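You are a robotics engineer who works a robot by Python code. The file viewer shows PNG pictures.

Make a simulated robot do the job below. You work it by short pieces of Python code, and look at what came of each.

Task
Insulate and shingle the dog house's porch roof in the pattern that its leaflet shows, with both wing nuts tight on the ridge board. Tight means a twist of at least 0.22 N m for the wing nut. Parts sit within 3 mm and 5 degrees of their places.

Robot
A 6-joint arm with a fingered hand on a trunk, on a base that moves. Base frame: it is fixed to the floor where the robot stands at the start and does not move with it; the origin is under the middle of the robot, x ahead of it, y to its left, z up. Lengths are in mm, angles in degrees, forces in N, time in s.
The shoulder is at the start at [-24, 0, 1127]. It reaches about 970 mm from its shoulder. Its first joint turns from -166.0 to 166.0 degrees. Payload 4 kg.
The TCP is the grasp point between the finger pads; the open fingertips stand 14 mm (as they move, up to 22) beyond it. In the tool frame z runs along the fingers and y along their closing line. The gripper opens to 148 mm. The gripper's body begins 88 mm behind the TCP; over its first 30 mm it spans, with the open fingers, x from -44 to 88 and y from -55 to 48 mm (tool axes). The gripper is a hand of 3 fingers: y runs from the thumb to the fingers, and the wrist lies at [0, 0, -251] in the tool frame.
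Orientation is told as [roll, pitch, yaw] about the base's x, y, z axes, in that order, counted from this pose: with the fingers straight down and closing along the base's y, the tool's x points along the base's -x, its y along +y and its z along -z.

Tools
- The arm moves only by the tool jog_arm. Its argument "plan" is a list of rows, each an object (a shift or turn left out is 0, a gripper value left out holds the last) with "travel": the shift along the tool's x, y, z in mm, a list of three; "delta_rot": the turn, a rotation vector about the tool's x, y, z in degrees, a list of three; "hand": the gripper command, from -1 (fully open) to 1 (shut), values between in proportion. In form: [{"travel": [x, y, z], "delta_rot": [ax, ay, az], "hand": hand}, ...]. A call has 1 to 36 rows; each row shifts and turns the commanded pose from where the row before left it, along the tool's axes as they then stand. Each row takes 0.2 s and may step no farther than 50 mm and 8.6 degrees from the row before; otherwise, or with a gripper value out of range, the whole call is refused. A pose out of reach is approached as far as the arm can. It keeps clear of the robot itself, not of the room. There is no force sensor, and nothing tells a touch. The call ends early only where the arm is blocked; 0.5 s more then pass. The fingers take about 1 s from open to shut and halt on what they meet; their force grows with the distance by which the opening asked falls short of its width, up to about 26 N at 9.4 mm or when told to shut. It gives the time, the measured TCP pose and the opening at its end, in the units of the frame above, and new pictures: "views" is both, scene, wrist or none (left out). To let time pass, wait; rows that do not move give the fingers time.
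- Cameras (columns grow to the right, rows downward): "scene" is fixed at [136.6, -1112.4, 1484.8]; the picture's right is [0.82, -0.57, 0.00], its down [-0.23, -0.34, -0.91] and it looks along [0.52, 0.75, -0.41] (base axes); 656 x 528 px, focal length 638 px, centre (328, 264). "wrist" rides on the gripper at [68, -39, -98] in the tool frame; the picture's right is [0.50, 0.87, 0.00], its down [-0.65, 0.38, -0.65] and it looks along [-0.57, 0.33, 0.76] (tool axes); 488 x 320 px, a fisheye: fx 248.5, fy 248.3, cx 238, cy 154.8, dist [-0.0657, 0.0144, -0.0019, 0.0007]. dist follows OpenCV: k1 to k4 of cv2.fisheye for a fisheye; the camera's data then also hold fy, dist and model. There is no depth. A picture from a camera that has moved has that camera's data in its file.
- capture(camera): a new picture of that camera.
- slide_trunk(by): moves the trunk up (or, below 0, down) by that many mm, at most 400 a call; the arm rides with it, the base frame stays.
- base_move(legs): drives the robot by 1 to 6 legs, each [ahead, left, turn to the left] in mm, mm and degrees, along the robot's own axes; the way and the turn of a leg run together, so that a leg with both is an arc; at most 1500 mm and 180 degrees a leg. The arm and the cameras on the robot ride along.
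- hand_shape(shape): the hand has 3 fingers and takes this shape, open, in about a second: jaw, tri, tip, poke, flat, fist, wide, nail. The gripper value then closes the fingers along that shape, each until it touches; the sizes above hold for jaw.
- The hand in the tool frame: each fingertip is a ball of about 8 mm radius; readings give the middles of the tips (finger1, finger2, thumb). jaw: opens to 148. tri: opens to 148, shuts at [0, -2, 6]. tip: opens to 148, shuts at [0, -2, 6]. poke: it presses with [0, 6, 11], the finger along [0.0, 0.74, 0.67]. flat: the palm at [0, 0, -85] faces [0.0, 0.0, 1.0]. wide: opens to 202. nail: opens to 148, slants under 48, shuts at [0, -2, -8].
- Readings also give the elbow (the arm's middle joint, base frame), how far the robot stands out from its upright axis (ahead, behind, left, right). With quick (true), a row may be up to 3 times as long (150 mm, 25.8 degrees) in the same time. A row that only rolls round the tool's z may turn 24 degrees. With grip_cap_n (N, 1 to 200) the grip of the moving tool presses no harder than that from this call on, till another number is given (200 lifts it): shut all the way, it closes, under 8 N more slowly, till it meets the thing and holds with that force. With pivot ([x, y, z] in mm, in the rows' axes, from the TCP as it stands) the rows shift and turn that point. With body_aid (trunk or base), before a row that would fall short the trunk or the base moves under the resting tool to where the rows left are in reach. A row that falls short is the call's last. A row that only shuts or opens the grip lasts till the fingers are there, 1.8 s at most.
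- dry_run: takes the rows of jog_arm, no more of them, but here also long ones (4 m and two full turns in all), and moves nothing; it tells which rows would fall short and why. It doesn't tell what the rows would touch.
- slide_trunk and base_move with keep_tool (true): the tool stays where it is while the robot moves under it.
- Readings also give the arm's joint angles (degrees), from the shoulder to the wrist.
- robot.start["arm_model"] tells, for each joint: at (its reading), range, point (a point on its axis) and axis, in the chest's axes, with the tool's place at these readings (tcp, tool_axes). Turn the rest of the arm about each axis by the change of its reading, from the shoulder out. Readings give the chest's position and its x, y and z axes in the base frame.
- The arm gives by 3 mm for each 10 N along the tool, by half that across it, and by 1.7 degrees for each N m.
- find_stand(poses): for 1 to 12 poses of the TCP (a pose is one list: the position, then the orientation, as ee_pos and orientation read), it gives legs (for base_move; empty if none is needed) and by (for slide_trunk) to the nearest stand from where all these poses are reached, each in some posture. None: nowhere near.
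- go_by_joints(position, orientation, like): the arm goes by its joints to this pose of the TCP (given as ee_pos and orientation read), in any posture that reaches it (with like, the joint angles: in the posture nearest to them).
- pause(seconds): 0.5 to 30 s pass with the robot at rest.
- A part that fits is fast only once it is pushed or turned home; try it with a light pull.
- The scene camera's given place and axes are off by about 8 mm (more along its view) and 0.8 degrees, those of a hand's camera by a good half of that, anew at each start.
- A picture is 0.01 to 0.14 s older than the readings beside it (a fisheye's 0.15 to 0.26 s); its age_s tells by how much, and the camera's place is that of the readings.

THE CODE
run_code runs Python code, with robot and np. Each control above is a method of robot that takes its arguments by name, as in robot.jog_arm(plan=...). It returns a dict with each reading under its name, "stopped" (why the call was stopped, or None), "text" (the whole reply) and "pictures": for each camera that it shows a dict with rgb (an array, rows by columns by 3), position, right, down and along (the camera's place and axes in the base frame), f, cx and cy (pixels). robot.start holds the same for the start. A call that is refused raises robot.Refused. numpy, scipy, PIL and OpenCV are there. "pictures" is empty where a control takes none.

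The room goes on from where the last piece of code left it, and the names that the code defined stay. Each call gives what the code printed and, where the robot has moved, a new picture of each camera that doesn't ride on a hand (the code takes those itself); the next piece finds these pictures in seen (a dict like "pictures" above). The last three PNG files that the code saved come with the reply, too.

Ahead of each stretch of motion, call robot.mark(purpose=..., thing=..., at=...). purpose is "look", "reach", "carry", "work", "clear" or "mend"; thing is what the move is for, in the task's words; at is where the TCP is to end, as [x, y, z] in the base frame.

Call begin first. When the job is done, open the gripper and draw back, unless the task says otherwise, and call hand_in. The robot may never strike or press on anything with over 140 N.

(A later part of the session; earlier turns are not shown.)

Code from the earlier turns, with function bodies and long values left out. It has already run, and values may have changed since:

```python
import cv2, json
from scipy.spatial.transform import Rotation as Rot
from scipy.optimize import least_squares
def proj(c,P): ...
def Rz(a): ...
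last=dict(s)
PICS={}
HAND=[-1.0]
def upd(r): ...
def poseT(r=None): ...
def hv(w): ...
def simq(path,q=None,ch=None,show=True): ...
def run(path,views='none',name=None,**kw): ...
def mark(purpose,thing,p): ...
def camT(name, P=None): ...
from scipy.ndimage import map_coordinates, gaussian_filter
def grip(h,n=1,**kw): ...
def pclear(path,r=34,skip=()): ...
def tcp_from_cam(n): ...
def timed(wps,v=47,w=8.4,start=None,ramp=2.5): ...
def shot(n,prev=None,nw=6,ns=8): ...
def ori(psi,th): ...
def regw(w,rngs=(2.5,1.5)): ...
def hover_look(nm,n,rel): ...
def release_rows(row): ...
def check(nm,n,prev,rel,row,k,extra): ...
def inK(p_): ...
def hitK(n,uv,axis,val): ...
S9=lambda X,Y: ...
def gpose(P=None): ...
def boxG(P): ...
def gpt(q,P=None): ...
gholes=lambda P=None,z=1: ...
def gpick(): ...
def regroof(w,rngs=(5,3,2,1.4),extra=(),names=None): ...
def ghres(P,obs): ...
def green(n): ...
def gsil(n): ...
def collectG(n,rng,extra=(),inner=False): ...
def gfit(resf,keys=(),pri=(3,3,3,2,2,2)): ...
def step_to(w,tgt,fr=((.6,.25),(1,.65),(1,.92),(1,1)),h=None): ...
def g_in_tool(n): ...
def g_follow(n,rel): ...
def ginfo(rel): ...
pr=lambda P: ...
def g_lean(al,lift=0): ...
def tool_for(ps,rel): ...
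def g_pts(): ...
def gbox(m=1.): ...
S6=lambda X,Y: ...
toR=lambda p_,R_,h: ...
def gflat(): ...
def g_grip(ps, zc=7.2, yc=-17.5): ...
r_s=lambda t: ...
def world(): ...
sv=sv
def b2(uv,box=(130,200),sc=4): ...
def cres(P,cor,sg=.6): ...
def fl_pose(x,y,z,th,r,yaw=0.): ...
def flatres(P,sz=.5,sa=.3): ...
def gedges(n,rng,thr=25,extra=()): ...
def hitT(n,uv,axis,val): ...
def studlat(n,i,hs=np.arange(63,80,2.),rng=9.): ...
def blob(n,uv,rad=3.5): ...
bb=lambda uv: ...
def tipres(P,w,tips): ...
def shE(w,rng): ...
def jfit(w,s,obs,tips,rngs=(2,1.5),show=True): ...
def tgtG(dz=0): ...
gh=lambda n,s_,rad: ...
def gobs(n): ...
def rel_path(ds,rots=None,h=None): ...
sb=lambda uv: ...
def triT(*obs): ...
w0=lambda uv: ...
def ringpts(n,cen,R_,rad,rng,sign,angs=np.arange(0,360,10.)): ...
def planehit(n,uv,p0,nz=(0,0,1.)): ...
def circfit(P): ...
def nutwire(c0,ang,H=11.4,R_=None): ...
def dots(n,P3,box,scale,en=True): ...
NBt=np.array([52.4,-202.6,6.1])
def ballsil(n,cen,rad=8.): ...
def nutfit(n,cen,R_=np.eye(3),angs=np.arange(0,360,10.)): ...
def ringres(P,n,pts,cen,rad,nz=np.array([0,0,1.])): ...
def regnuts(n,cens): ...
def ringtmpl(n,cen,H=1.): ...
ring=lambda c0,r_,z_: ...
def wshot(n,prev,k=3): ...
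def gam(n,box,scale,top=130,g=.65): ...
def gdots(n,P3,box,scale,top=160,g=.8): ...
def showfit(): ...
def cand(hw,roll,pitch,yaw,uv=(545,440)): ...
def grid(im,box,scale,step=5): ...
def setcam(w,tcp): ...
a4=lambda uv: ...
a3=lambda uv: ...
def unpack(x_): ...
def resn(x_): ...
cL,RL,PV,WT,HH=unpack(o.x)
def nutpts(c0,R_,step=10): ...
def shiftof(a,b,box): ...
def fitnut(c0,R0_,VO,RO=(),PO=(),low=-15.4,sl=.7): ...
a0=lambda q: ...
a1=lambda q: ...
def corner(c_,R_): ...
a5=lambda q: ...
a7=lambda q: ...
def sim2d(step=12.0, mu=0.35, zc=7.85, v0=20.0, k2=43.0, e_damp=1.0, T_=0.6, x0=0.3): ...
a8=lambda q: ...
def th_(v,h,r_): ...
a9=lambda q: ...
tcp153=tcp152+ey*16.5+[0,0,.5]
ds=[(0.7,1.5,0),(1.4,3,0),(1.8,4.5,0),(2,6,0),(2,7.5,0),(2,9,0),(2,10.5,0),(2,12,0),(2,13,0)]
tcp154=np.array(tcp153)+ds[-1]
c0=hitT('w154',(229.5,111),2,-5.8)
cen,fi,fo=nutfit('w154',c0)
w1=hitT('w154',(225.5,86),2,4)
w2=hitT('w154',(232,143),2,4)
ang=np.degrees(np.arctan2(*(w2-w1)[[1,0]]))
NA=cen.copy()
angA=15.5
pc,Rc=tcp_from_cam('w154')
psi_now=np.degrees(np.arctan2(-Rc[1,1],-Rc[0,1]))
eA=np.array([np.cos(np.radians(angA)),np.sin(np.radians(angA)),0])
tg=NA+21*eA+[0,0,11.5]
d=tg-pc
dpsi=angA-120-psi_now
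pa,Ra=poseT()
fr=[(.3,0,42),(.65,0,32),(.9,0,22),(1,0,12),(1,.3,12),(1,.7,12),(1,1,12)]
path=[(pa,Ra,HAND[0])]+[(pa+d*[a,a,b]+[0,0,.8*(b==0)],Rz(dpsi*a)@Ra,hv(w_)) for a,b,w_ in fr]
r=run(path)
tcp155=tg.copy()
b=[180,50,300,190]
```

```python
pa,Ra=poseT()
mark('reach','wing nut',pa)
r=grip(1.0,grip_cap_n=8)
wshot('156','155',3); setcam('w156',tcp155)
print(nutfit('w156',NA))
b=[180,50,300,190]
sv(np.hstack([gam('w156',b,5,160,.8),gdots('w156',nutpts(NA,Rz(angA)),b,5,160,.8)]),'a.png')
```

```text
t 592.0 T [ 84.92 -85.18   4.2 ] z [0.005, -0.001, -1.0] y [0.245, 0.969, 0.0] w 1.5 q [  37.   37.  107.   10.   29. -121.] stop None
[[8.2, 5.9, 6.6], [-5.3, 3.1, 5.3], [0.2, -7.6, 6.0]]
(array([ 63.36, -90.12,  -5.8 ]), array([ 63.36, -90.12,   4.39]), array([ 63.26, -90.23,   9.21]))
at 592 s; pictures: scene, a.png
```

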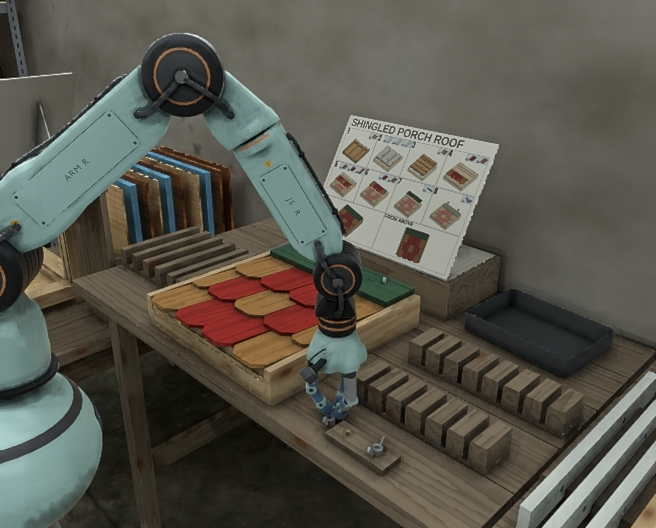

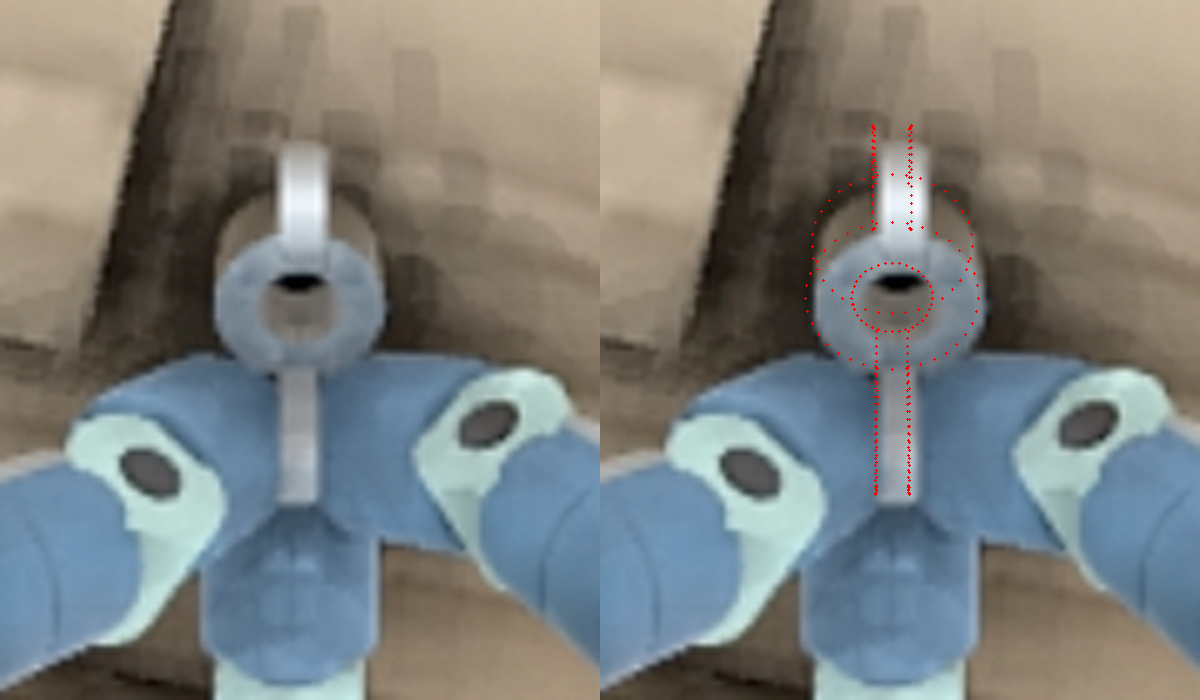

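```python
pa,Ra=poseT()
mark('carry','wing nut',pa+[0,0,5])
r=run(rel_path([(0,0,2),(0,0,5)])); print(r['fingertips'])
shot('157','156',4,4); tcp157=tcp155+[0,0,5]; setcam('w157',tcp157)
print(nutfit('w157',np.array([63.36,-90.12,-.8])))
print(shiftof('w156','w157',[225,95,255,125]),shiftof('w156','w157',[232,75,250,100]),shiftof('w156','w157',[230,125,250,155]))
b=[180,50,300,190]
sv(np.hstack([gam('w156',b,5,160,.8),gam('w157',b,5,160,.8)]),'a.png')
sv(np.hstack([gam('s155',[305,395,365,445],9,200,.8),gam('s157',[305,395,365,445],9,200,.8)]),'b.png')
```

```text
t 593.2 T [ 86.19 -83.17   9.  ] z [0.007, -0.002, -1.0] y [0.245, 0.969, 0.0] w 0.8 q [  38.   37.  108.    9.   30. -121.] stop None
[[8.2, 5.9, 6.6], [-3.8, 1.1, 3.8], [-0.5, -7.5, 5.4]]
(array([ 62.72, -90.38,  -0.8 ]), array([ 62.72, -90.38,   4.28]), array([ 62.57, -90.33,   9.22]))
(array([ 0.08, -0.93], dtype=float32), 0.944) (array([ 0.75, -2.92], dtype=float32), 0.984) (array([ 0.08, -1.58], dtype=float32), 0.964)
at 594 s; pictures: scene, a.png, b.png
```

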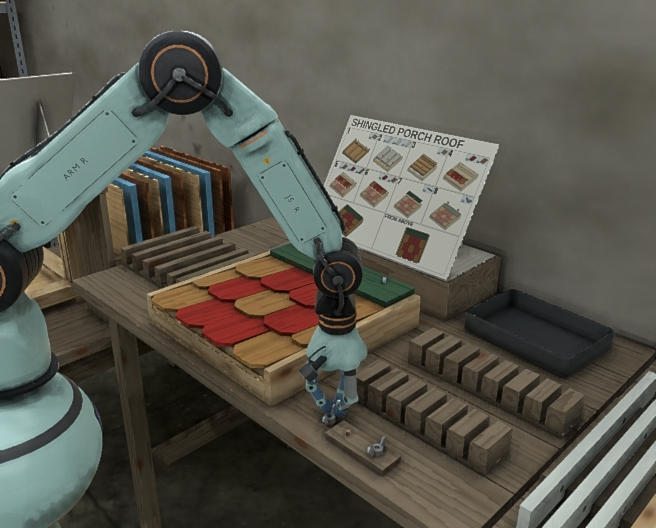

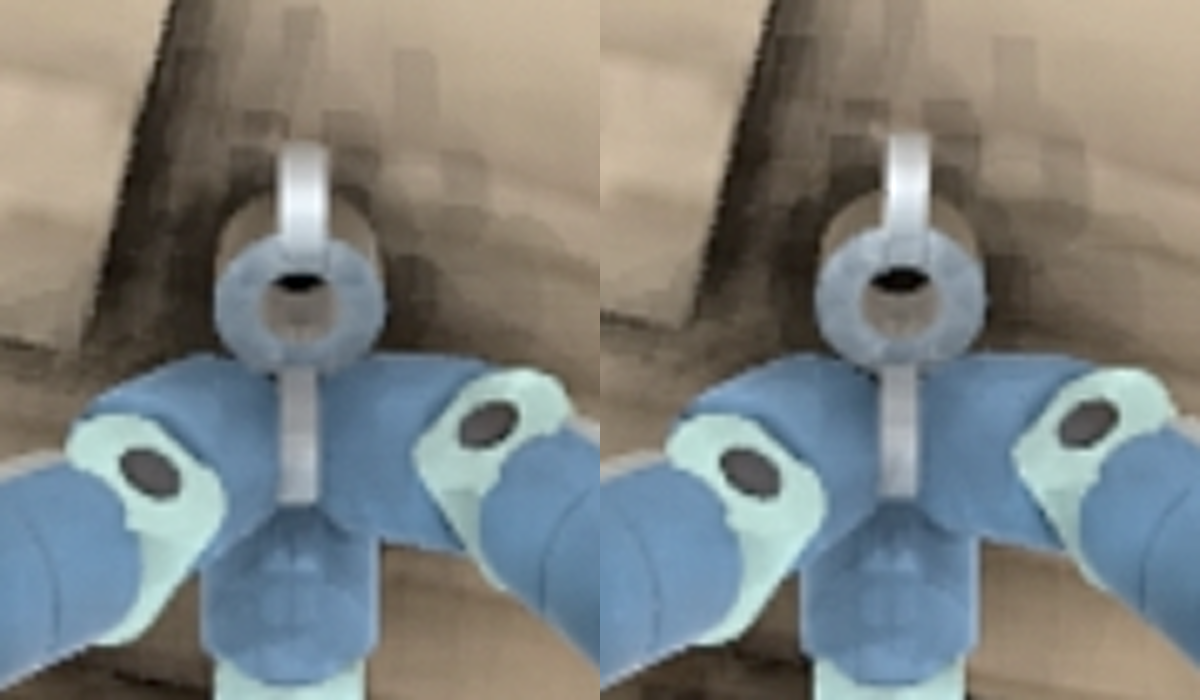

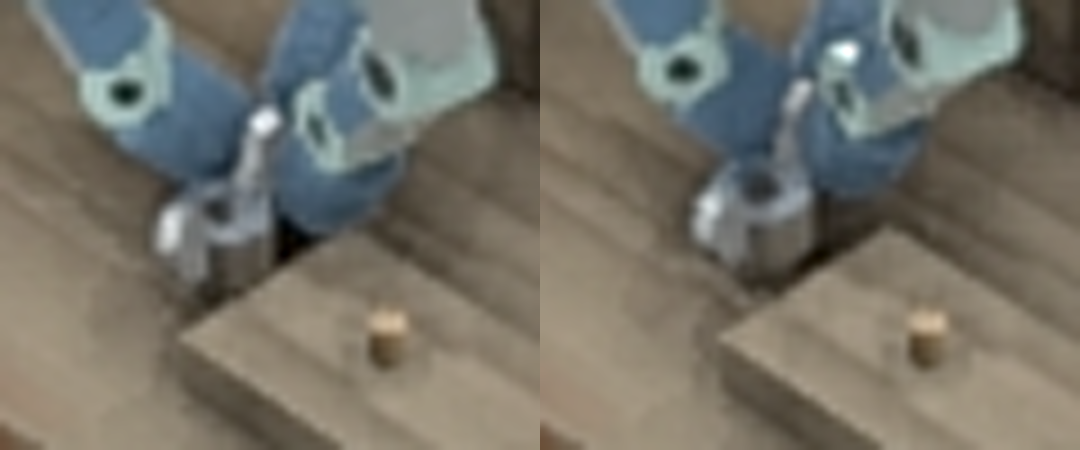

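```python
r=upd(robot.pause(seconds=2))
shot('158','157',4,4); setcam('w158',tcp157)
print(shiftof('w157','w158',[225,95,255,125]),shiftof('w157','w158',[232,72,250,100]),shiftof('w157','w158',[230,125,250,155]), last['fingertips'])
b=[180,50,300,190]
sv(np.hstack([gam('w157',b,5,160,.8),gam('w158',b,5,160,.8)]),'a.png')
sv(np.hstack([gam('s157',[305,395,365,445],9,200,.8),gam('s158',[305,395,365,445],9,200,.8)]),'b.png')
```

```text
(array([-1.09,  0.38], dtype=float32), 0.957) (array([-1.79,  0.8 ], dtype=float32), 0.991) (array([-0.23,  0.43], dtype=float32), 0.932) [[8.1, 4.6, 6.2], [-3.7, 2.8, 4.2], [-0.3, -7.7, 4.9]]
at 596 s; pictures: scene, a.png, b.png
```

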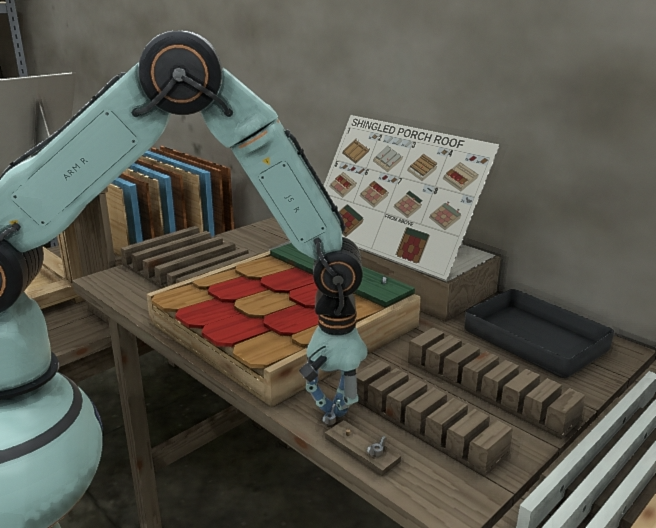

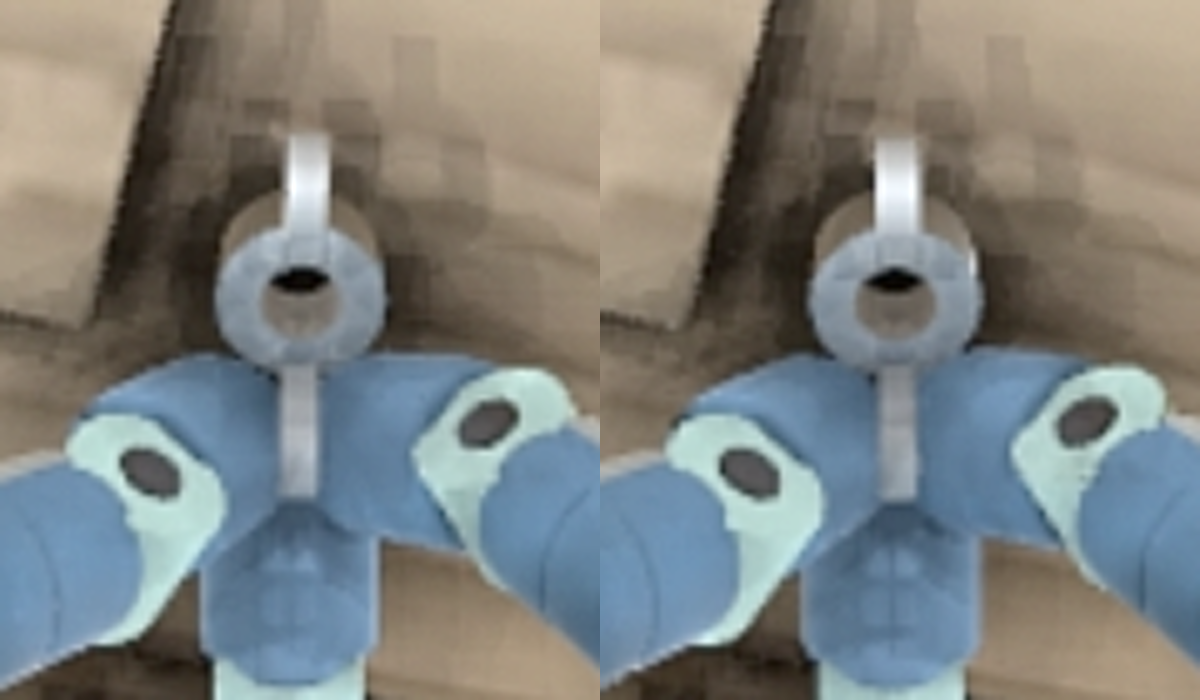

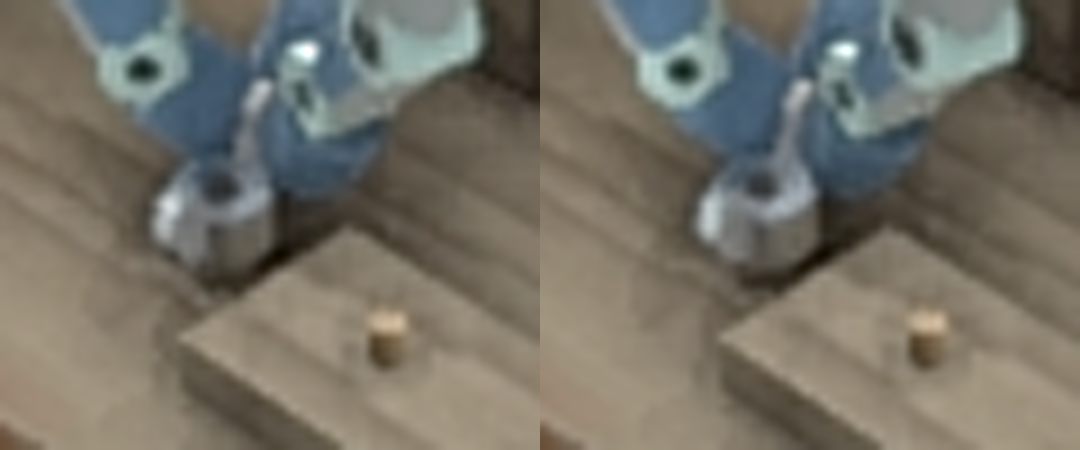

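```python
def nutcurves(c0,R_,cam):
    # visible model edges: (point, in-plane outward direction, polarity wanted or 0)
    v=R_.T@(cam['position']-c0); az=np.degrees(np.arctan2(v[1],v[0])); out=[]
    def arc(r_,z_,angs,tag):
        for a in np.radians(angs): out.append((np.array([r_*np.cos(a),r_*np.sin(a),z_]),np.array([np.cos(a),np.sin(a),0]),tag))
    side=np.r_[np.arange(28,140,8.),np.arange(-28,-140,-8.)]+az
    ok=lambda A_:[a for a in A_ if abs(np.sin(np.radians(a)))>.42]
    arc(9.2,0,ok(side),'to'); arc(4.3,0,np.arange(0,360,12.),'ti')
    arc(9.2,-HH,ok(az+np.r_[np.arange(28,66,5.),np.arange(-28,-66,-5.)]),'bo')
    return out
def edgeobs(n,c0,R_,rng=2.):
    cam=camT(n); g=cam['rgb'].astype(float); g=cv2.GaussianBlur(g,(0,0),.5); ob=[]
    for q,nr,tag in nutcurves(c0,R_,cam):
        tn=np.cross([0,0,1.],nr); uv=proj(cam,c0+R_@q)[0]; t2=proj(cam,c0+R_@(q+.1*tn))[0]-uv; n2=np.array([t2[1],-t2[0]]); n2/=np.linalg.norm(n2)
        if n2@(proj(cam,c0+R_@(q+.1*nr))[0]-uv)<0: n2=-n2
        s=np.arange(-rng,rng+.01,.1); P=uv+s[:,None]*n2; ch=g[...,2] if tag!='bo' else g.mean(2)
        pr=map_coordinates(ch,[P[:,1],P[:,0]],order=3); d=np.gradient(pr)*(1 if tag=='ti' else -1); k=d.argmax()
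        if 0<k<len(s)-1 and d[k]>.4: ob.append((q,P[k],n2,tag))
    return ob
def tracknut(n,c0,R_,zs=None,its=4,show=True,wing=None):
    cam=camT(n); c0=np.array(c0,float); z0=c0[2]
    for it in range(its):
        ob=edgeobs(n,c0,R_,2.5 if it==0 else 1.5); Q=np.array([o[0] for o in ob]); U=np.array([o[1] for o in ob]); N=np.array([o[2] for o in ob])
        up=lambda x_:(c0+x_[:3],Rot.from_rotvec(np.radians([x_[3],x_[4],0])).as_matrix()@R_)
        f=lambda x_:np.r_[((proj(cam,up(x_)[0]+Q@up(x_)[1].T)-U)*N).sum(1)/.3,(up(x_)[0][2]-z0)/(zs or 5.)]
        o=least_squares(f,np.zeros(5),loss='soft_l1'); c0,R_=up(o.x)
    if show: print(n,'top',c0.round(2),'axis deg',np.degrees(R_[:2,2]).round(1),'base',(c0-HH*R_[:,2]).round(2),'n',len(ob),'rms',(o.fun.std()*.3).round(2))
    return c0,R_
for n,z in(('w154',-5.8),('w155',-5.8),('w156',-5.8),('w157',-1.6),('w158',-1.6)):
    c0={'w154':NA,'w155':[62.5,-91.7,z]}.get(n,[63.,-90.4,z]); c0=np.array(c0,float)
    tracknut(n,c0,Rz(15)); cc,RR=tracknut(n,c0,Rz(15),zs=.05)
b=[205,65,275,160]
sv(np.hstack([gam('w158',b,8,160,.8),gdots('w158',nutpts(cc,RR),b,8,160,.8)]),'a.png')
```

```text
w154 top [ 63.41 -91.25  -7.53] axis deg [-2.4 -0.5] base [ 63.9  -91.14 -19.3 ] n 70 rms 0.29
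w154 top [ 62.42 -91.38  -5.82] axis deg [-2.4 -0.1] base [ 62.92 -91.36 -17.59] n 72 rms 0.34
w155 top [ 62.65 -91.75  -6.07] axis deg [-2.3 -0.5] base [ 63.12 -91.65 -17.84] n 74 rms 0.29
w155 top [ 62.5  -91.79  -5.81] axis deg [-2.5 -0.6] base [ 63.01 -91.68 -17.57] n 74 rms 0.3
w156 top [ 63.72 -90.1   -6.49] axis deg [-2.3  0.2] base [ 64.2  -90.15 -18.26] n 70 rms 0.34
w156 top [ 63.34 -90.2   -5.81] axis deg [-2.6  0.3] base [ 63.87 -90.26 -17.58] n 69 rms 0.3
w157 top [ 63.58 -90.08  -2.35] axis deg [-6.4 -1.6] base [ 64.89 -89.76 -14.06] n 72 rms 0.27
w157 top [ 63.18 -90.19  -1.61] axis deg [-6.7 -1.5] base [ 64.55 -89.88 -13.31] n 72 rms 0.27
w158 top [ 63.55 -90.63  -1.67] axis deg [-4.9 -0.4] base [ 64.57 -90.55 -13.4 ] n 73 rms 0.25
w158 top [ 63.51 -90.64  -1.6 ] axis deg [-5.  -0.5] base [ 64.53 -90.54 -13.34] n 73 rms 0.25
at 596 s; pictures: a.png
```

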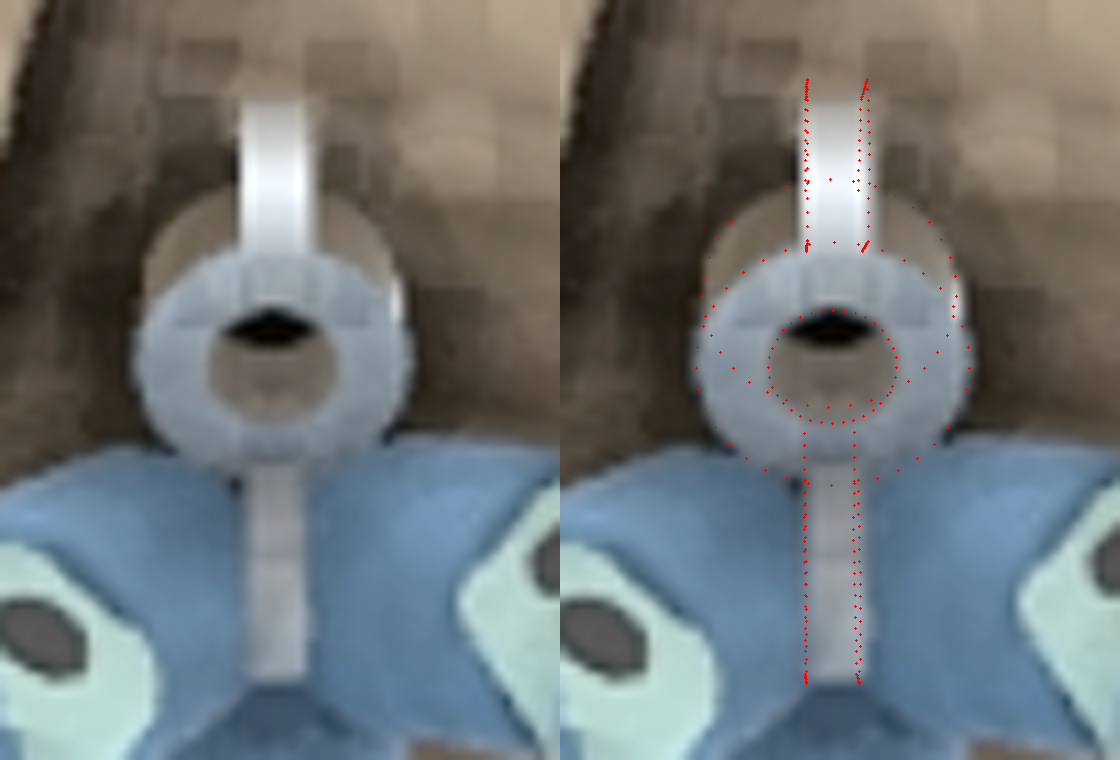

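```python
pc,Rc=tcp_from_cam('w158'); pa,Ra=poseT(); print(pc,pa,pa-pc)
relb=Rc.T@(np.array([63.9,-90.6,-13.1])-pc); print('nut base in tool',relb)
S0=np.array([403.1,83.0,77.])
def nutpose(S_,psi,off=(0,0,0)):
    R_=ori(psi,90); return np.array(S_)+off-R_@relb,R_
for psi0 in(-200,-210,-220):
    p1,R1=nutpose(S0,psi0,(-14,0,22)); p0=p1+[-60,-25,18]
    wps=[(pa+[0,0,25],Ra),(pa+[40,15,85],ori(-125,90)),(p0,ori(psi0+10,90)),(p1,R1)]
    path=timed(wps,v=36,w=8.2); Q,e=simq(path); print(psi0,pclear(path[4:],12))
    orb=[(*nutpose(S0,ps),1.) for ps in np.arange(psi0,-361,-10)]
    Q2,e=simq(orb,q=Q[-1]); print(Q2[[0,5,10,-1]].round())
```

```text
[ 82.58 -85.71  10.7 ] [ 86.19 -83.17   8.7 ] [ 3.61  2.54 -2.  ]
nut base in tool [16.92 -9.47 23.74]
rows 15 err 0.2 margin 28 max dq [ 3.  7. 12.  1.  5. 11.] end [12. 62. 30.  2. 81.  8.]
-200 (14.0, 'leaf', 45)
rows 16 err 2.2 margin -19 max dq [ 0.  4.  7.  0.  4. 10.] end [  9.  84. -13.   1. 101. 171.]
[[ 12.  74.   8.   2.  90.   8.]
 [ 12.  83. -11.   2. 100.  58.]
 [ 11.  86. -17.   1. 104. 110.]
 [  9.  84. -13.   1. 101. 171.]]
rows 17 err 0.1 margin 31 max dq [ 2.  6. 11.  1.  5. 11.] end [12. 60. 33.  2. 79. 17.]
-210 (17.3, 'leaf', 45)
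rows 15 err 0.2 margin 2 max dq [ 0.  3.  6.  0.  3. 10.] end [  9.  60.  37.   1.  76. 170.]
[[ 12.  69.  18.   2.  85.  18.]
 [ 12.  60.  37.   2.  76.  68.]
 [ 11.  58.  41.   1.  73. 119.]
 [  9.  60.  37.   1.  76. 170.]]
rows 18 err 0.1 margin 34 max dq [ 2.  6. 11.  1.  5. 11.] end [13. 59. 36.  2. 78. 27.]
-220 (20.7, 'leaf', 45)
rows 14 err 0.2 margin 2 max dq [ 0.  2.  4.  0.  2. 10.] end [  9.  60.  37.   1.  76. 170.]
[[ 12.  66.  25.   2.  82.  28.]
 [ 12.  59.  39.   2.  75.  78.]
 [ 10.  58.  41.   1.  73. 129.]
 [  9.  60.  37.   1.  76. 170.]]
at 596 s; pictures: none, as the robot has not moved
```

```python
psi0=-220
p1,R1=nutpose(S0,psi0,(-45,-5,34))
wps=[(pa+[0,0,25],Ra),(pa+[40,15,90],ori(-125,90)),(p1+[-90,-45,8],ori(psi0+25,90)),(p1,R1)]
path=timed(wps,v=34,w=8.2); Q,e=simq(path); print(pclear(path[4:],12),np.array([p[0] for p in path]).round())
mark('carry','wing nut',p1)
r=run(path); print(r['fingertips'])
shot('159',None,6,6)
sv(cv2.resize(PICS['w159']['rgb'],None,fx=2,fy=2,interpolation=cv2.INTER_CUBIC),'a.png')
```

```text
rows 17 err 0.1 margin 39 max dq [ 2.  5.  9.  1.  5. 11.] end [14. 50. 52.  2. 71. 26.]
(48.0, 'srack0', 26) [[ 86. -83.   9.]
 [ 86. -83.  15.]
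 [ 87. -83.  39.]
 [ 99. -79.  70.]
 [120. -71.  94.]
 [136. -64. 105.]
 [151. -56. 114.]
 [166. -47. 121.]
 [180. -38. 128.]
 [195. -28. 133.]
 [211. -18. 138.]
 [228.  -7. 141.]
 [248.   4. 142.]
 [269.  16. 143.]
 [296.  30. 141.]
 [327.  46. 138.]
 [349.  56. 135.]
 [354.  59. 135.]]
t 600.1 T [352.71  58.91 134.5 ] z [-0.005, -0.0, -1.0] y [0.768, -0.64, -0.003] w 0.7 q [14. 50. 52.  2. 71. 26.] stop None
[[8.1, 4.6, 6.2], [-4.2, 2.5, 5.6], [0.1, -6.7, 5.7]]
at 601 s; pictures: scene, a.png
```

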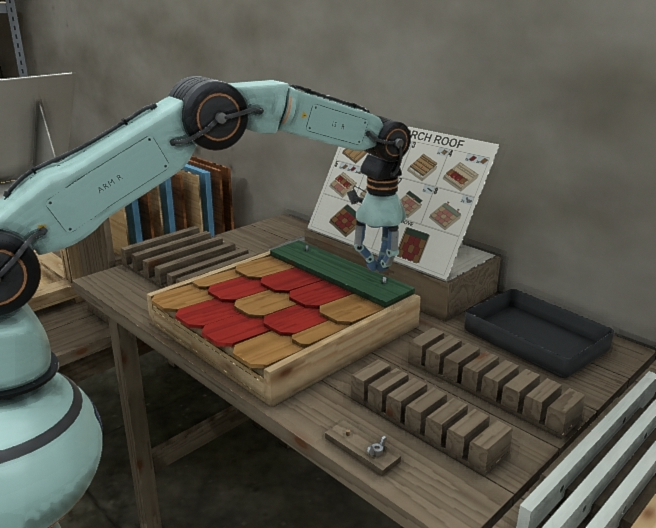

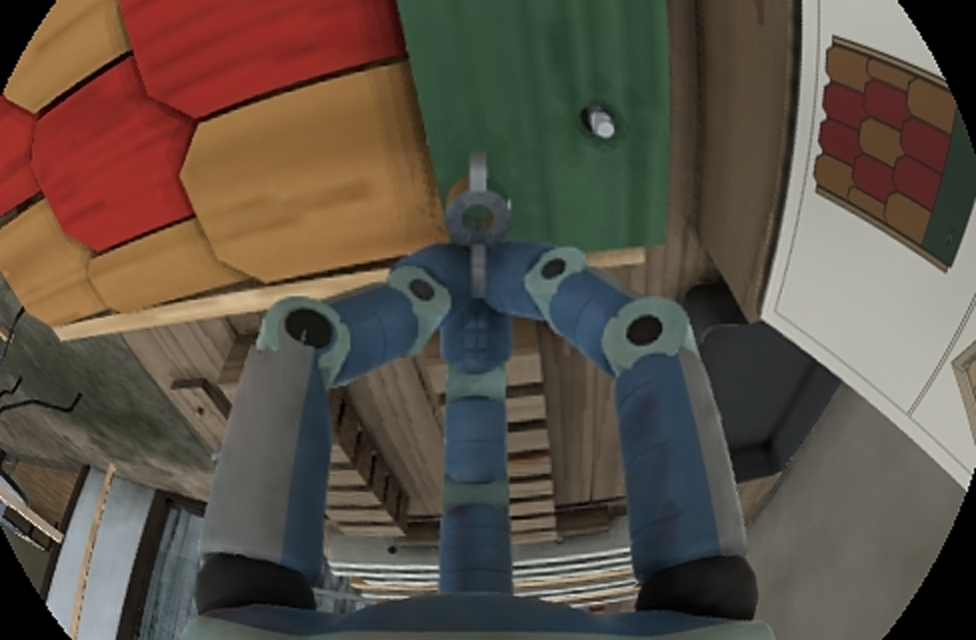

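```python
pc,Rc=tcp_from_cam('w159'); print(pc,np.degrees(Rc[:2,2]))
p58,R58=tcp_from_cam('w158'); c58,Rn58=tracknut('w158',[63.5,-90.6,-1.6],Rz(15),zs=.05)
relc,relR=R58.T@(c58-p58),R58.T@Rn58
b=[205,65,275,160]
sv(np.hstack([gam('w158',b,8,160,.8),gam('w159',b,8,130,.8)]),'a.png')
sv(gam('w159',[275,35,325,85],14,200,.8),'b.png')
sv(gam('s159',[350,235,420,305],12,200,.8),'c.png')
```

```text
[352.39  58.8  133.98] [0.04 0.01]
w158 top [ 63.52 -90.64  -1.6 ] axis deg [-4.9 -0.4] base [ 64.53 -90.56 -13.34] n 73 rms 0.26
at 601 s; pictures: a.png, b.png, c.png
```

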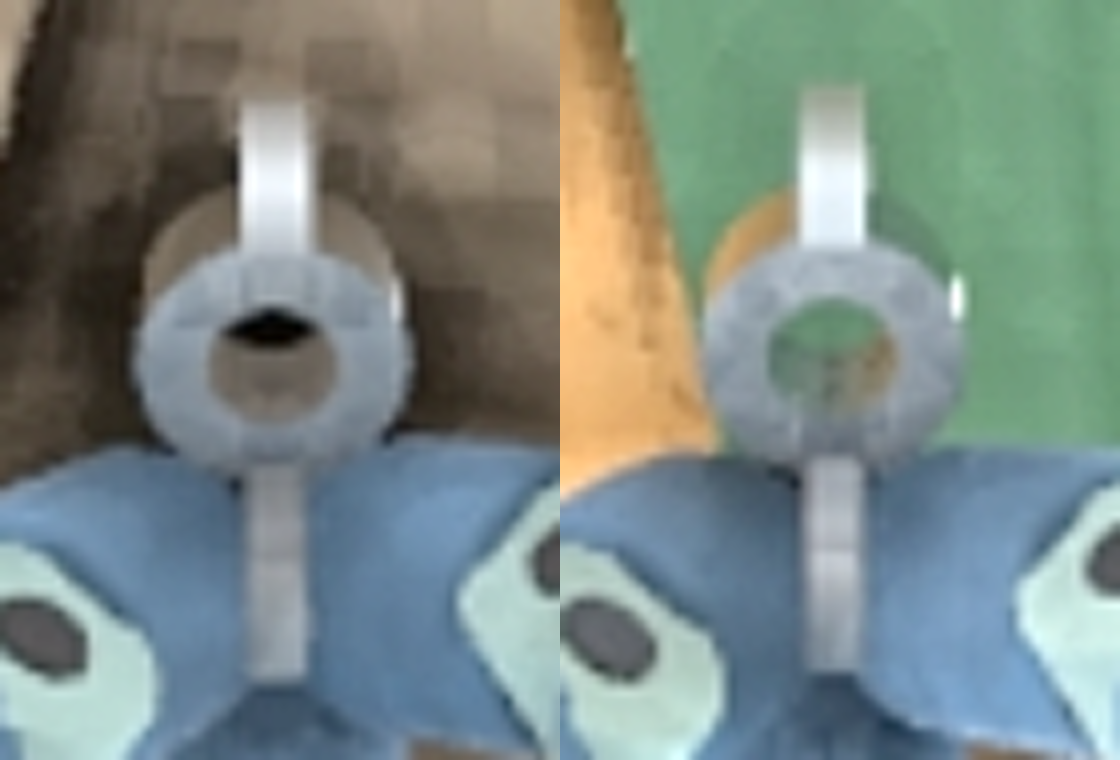

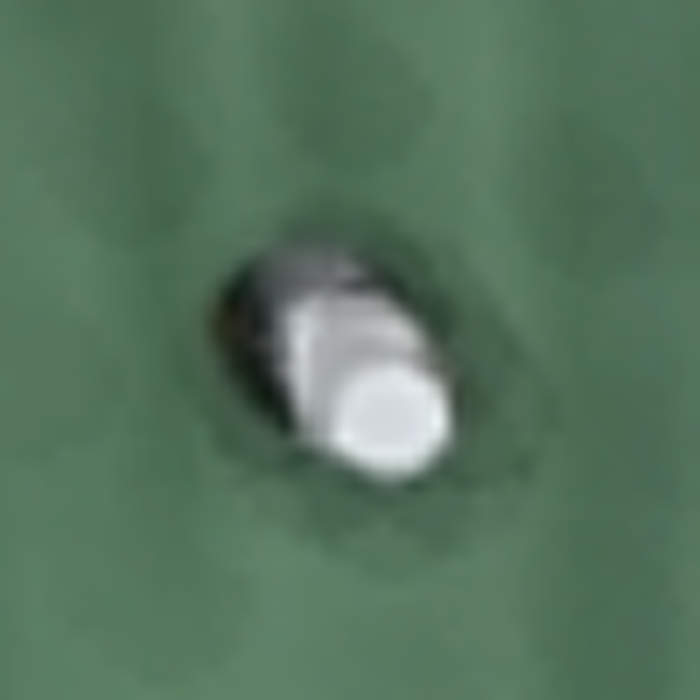

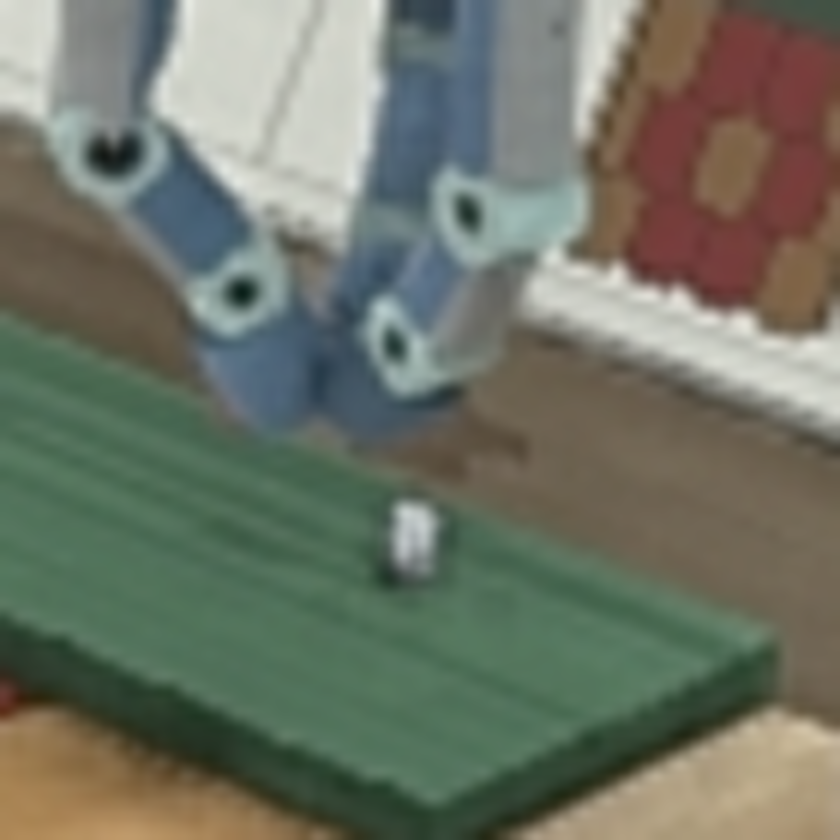

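```python
def topfit(n,cen,r_=3.1):
    cen=np.array(cen,float)
    for it in range(3):
        f_=circfit(planehit(n,ringpts(n,cen,np.eye(3),r_,1.0,-1,np.arange(0,360,10.)),cen)); cen[:2]=f_[:2]
    return cen,f_[2]
uv159=(302.5,64.36)
for h_ in(75,77,79): print(hitT('w159',uv159,2,h_))
print(triT(('w159',uv159),('s159',(350+415/12-.5,235+508/12-.5))))
c59,Rn59=tracknut('w159',pc+Rc@relc,Rc@relR); print(Rc.T@(c59-pc),relc)
c59,Rn59=tracknut('w159',pc+Rc@relc+[0,0,-1],Rc@relR,zs=.05); print(Rc.T@(c59-pc))
S1=hitT('w159',uv159,2,77.)
tg,_=nutpose(S1,psi0,(-15,0,9)); d=tg-pc; print(tg,d)
mark('carry','wing nut',tg)
r=run(rel_path([d*[.35,.35,.2],d*[.75,.75,.6],d*[.95,.95,.9],d])); print(r['fingertips'])
shot('160','159',6,6); tcp160=tg.copy(); setcam('w160',tcp160)
sv(cv2.resize(PICS['w160']['rgb'],None,fx=2,fy=2,interpolation=cv2.INTER_CUBIC),'a.png')
sv(gam('w160',[205,60,295,150],10,170,.8),'b.png')
```

```text
[402.21  81.63  75.  ]
[401.78  82.43  77.  ]
[401.35  83.24  79.  ]
(array([402.25,  82.19,  77.96]), [0.8, 0.8])
w159 top [355.78  76.47 117.2 ] axis deg [1.4 7.5] base [355.49  74.93 105.52] n 60 rms 0.47
[15.73 -8.74 16.78] [17.24 -9.59 12.24]
w159 top [356.1   78.43 120.73] axis deg [-1.5  6.9] base [356.4   77.   109.04] n 58 rms 0.53
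[17.44 -9.74 13.26]
[383.16  63.39 109.74] [ 30.77   4.59 -24.24]
t 601.6 T [381.7   62.12 109.9 ] z [-0.006, 0.001, -1.0] y [0.768, -0.64, -0.005] w 0.7 q [13. 59. 38.  2. 76. 27.] stop None
[[8.1, 4.6, 6.2], [-4.4, 2.3, 3.8], [0.1, -6.7, 5.7]]
at 602 s; pictures: scene, a.png, b.png
```

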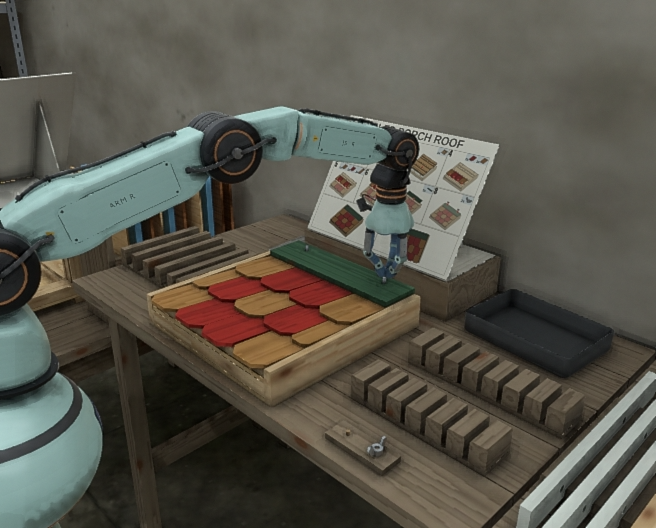

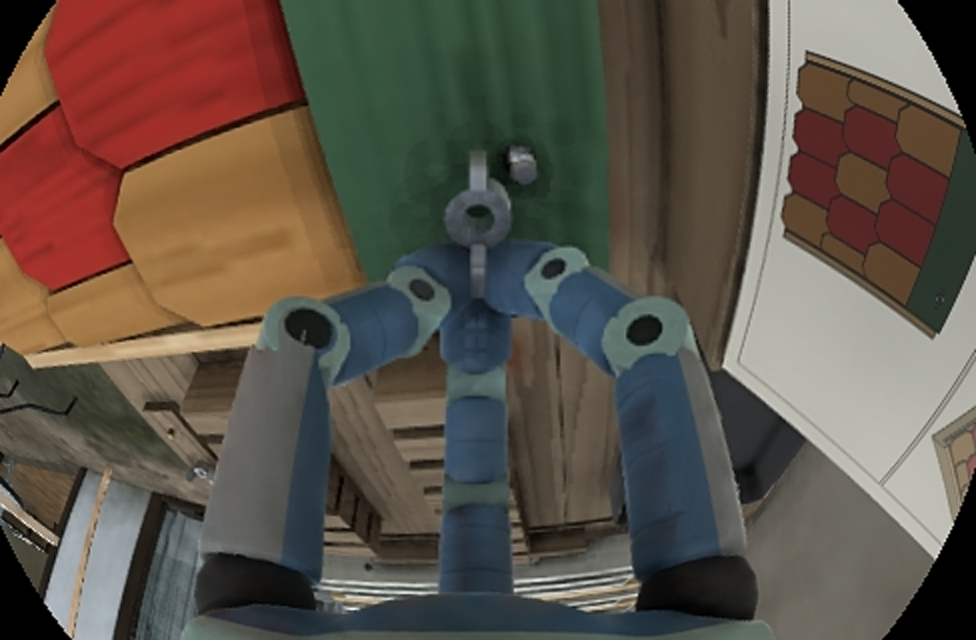

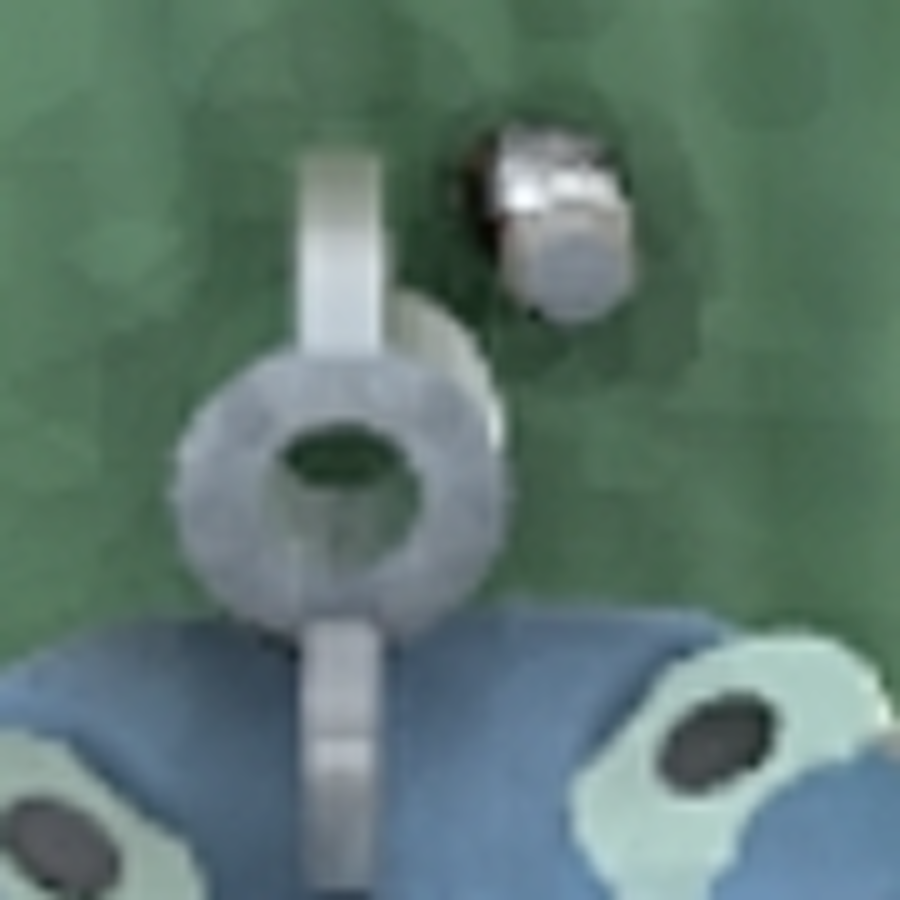

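```python
uv160=(261.9,87.2)
print(triT(('w159',uv159),('w160',uv160)),triT(('w160',uv160),('s159',(350+415/12-.5,235+508/12-.5))))
for h_ in(75,77,79): print(hitT('w160',uv160,2,h_),hitT('w159',uv159,2,h_))
pc,Rc=tcp_from_cam('w160')
c60,Rn60=tracknut('w160',pc+Rc@relc,Rc@relR); print(Rc.T@(c60-pc),relc)
c60,Rn60=tracknut('w160',pc+Rc@relc+[0,0,-1.5],Rc@relR,zs=.05); print(Rc.T@(c60-pc))
for z in(24,25,26): print(hitT('w160',(238.6,100.8),2,pc[2]-z))
b=[205,60,295,150]
P3=np.r_[nutpts(c60,Rn60),c60+ring(np.zeros(3),4.3,-HH)@Rn60.T]
sv(gdots('w160',P3,b,10,170,.8),'b.png')
# ring radii at equal depth tell the slip
for n in('w156','w158','w159','w160'):
    p_,R_=tcp_from_cam(n); print(n,nutfit(n,p_+R_@(relc-[0,0,.7]),R_@relR@np.eye(3))[1:])
```

```text
(array([401.78,  82.57,  74.78]), [1.0, 1.0]) (array([402.54,  83.48,  77.2 ]), [1.7, 1.7])
[401.38  83.74  75.  ] [402.21  81.63  75.  ]
[401.34  84.72  77.  ] [401.78  82.43  77.  ]
[401.29  85.7   79.  ] [401.35  83.24  79.  ]
w160 top [386.71  82.27  95.41] axis deg [1.3 8.3] base [386.45  80.57  83.75] n 59 rms 0.26
[16.79 -9.31 14.35] [17.24 -9.59 12.24]
w160 top [386.78  82.62  96.01] axis deg [2.  7.8] base [386.36  81.01  84.35] n 59 rms 0.26
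[17.1  -9.48 13.75]
[386.71  82.3   85.74]
[386.62  81.76  84.74]
[386.53  81.21  83.74]
w156 (array([ 63.4 , -90.13,   4.38]), array([ 63.31, -90.27,   9.2 ]))
w158 (array([ 63.21, -90.76,   4.41]), array([ 62.96, -90.82,   9.15]))
w159 (array([356.27,  79.53,   4.37]), array([356.31,  79.33,   9.17]))
w160 (array([387.05,  84.02,   4.35]), array([386.95,  83.9 ,   9.18]))
at 602 s; pictures: b.png
```

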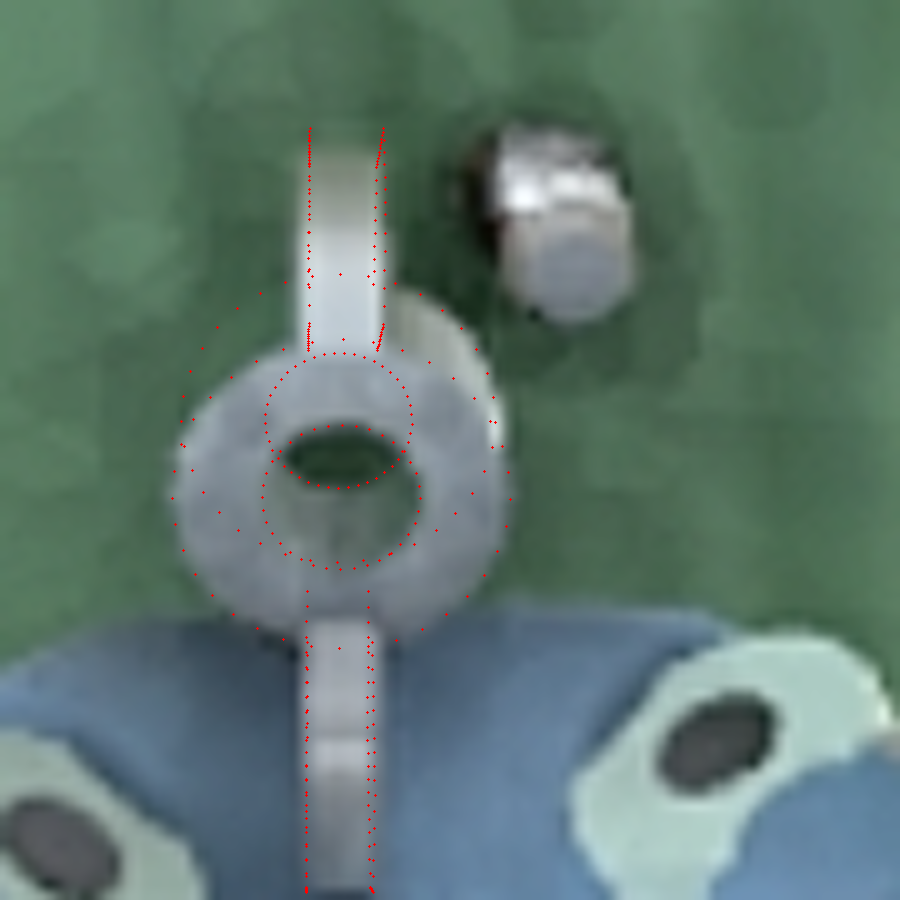

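```python
d=np.array([14.7,3.0,-5.5]); pa,Ra=poseT()
mark('carry','wing nut',pa+d)
r=run(rel_path([d*[.45,.45,.15],d*[.9,.9,.5],d])); print(r['fingertips'])
shot('161','160',6,6); tcp161=tcp160+d; setcam('w161',tcp161)
b=[205,60,295,150]
S2=np.array([401.34,84.72,77.])
P3=np.r_[ring(S2,2.8,0),ring(S2,4,-2.5),ring(S2,4,-12.4)]
sv(np.hstack([gam('w161',b,7,170,.8),gdots('w161',P3,b,7,170,.8)]),'b.png')
sv(gdots('w160',P3,b,7,170,.8),'a.png')
```

```text
t 603.2 T [398.22  64.79 107.3 ] z [-0.004, 0.001, -1.0] y [0.768, -0.64, -0.003] w 1.1 q [12. 66. 24.  2. 83. 28.] stop None
[[8.1, 4.6, 6.2], [-4.4, 2.3, 3.8], [-0.8, -6.2, 4.8]]
at 604 s; pictures: scene, b.png, a.png
```

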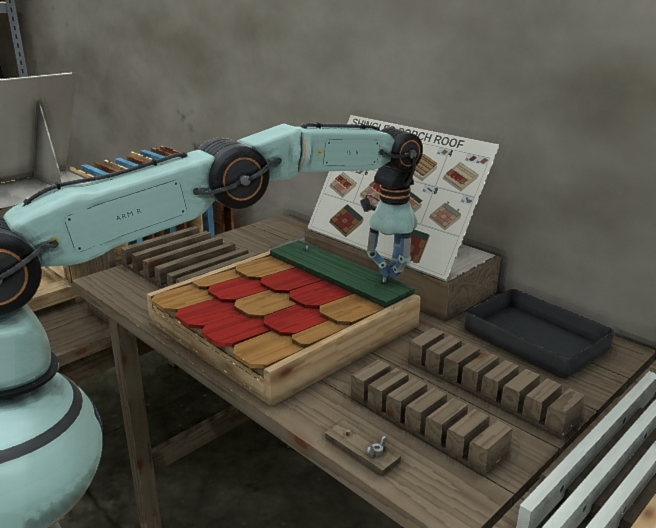

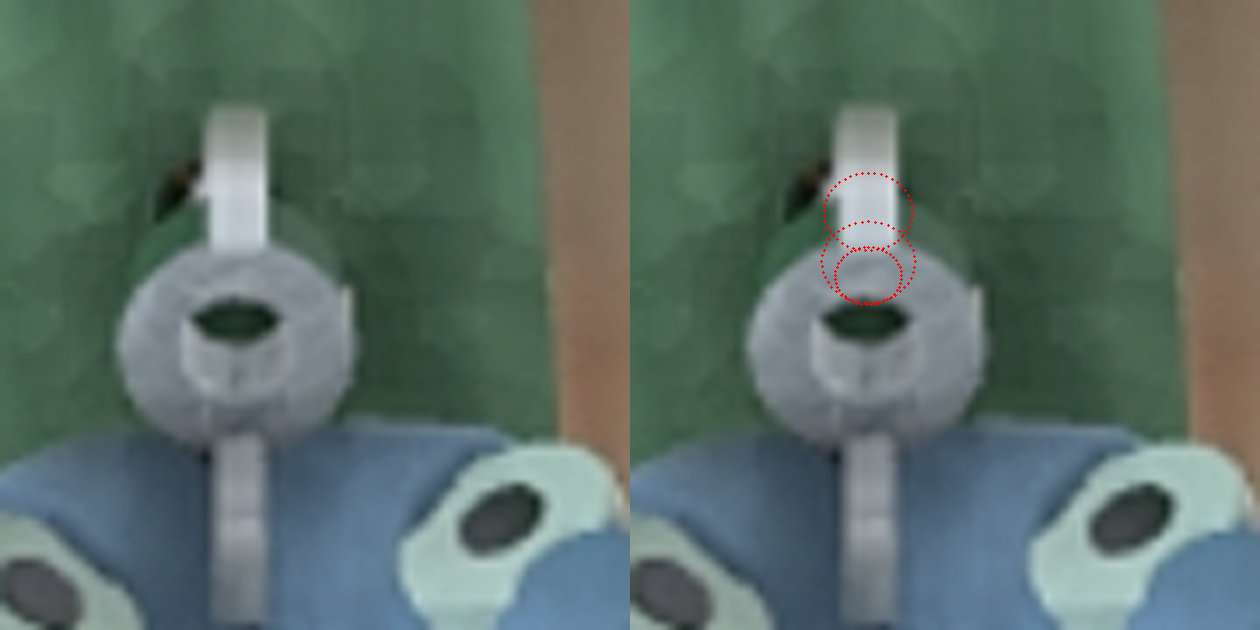

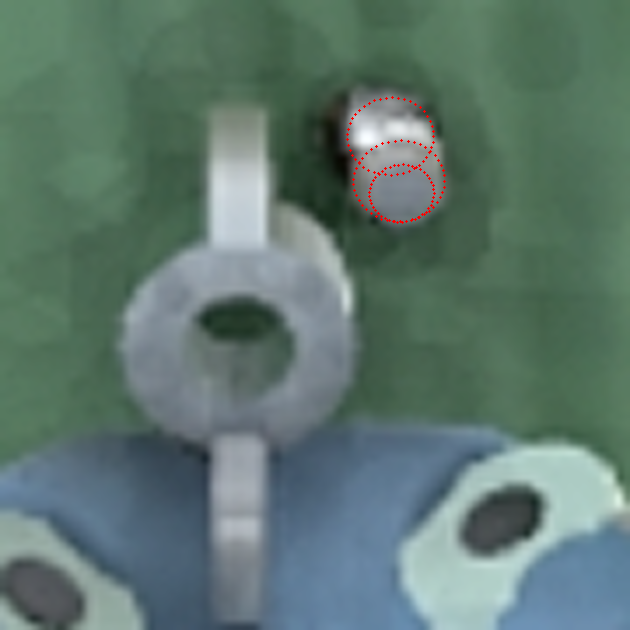

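```python
sv(np.vstack([cv2.resize(gam(n,[0,0,488,200],1,170,.8),None,fx=2.4,fy=2.4,interpolation=cv2.INTER_CUBIC) for n in('w160','w161')]),'a.png')
```

```text
at 604 s; pictures: a.png
```

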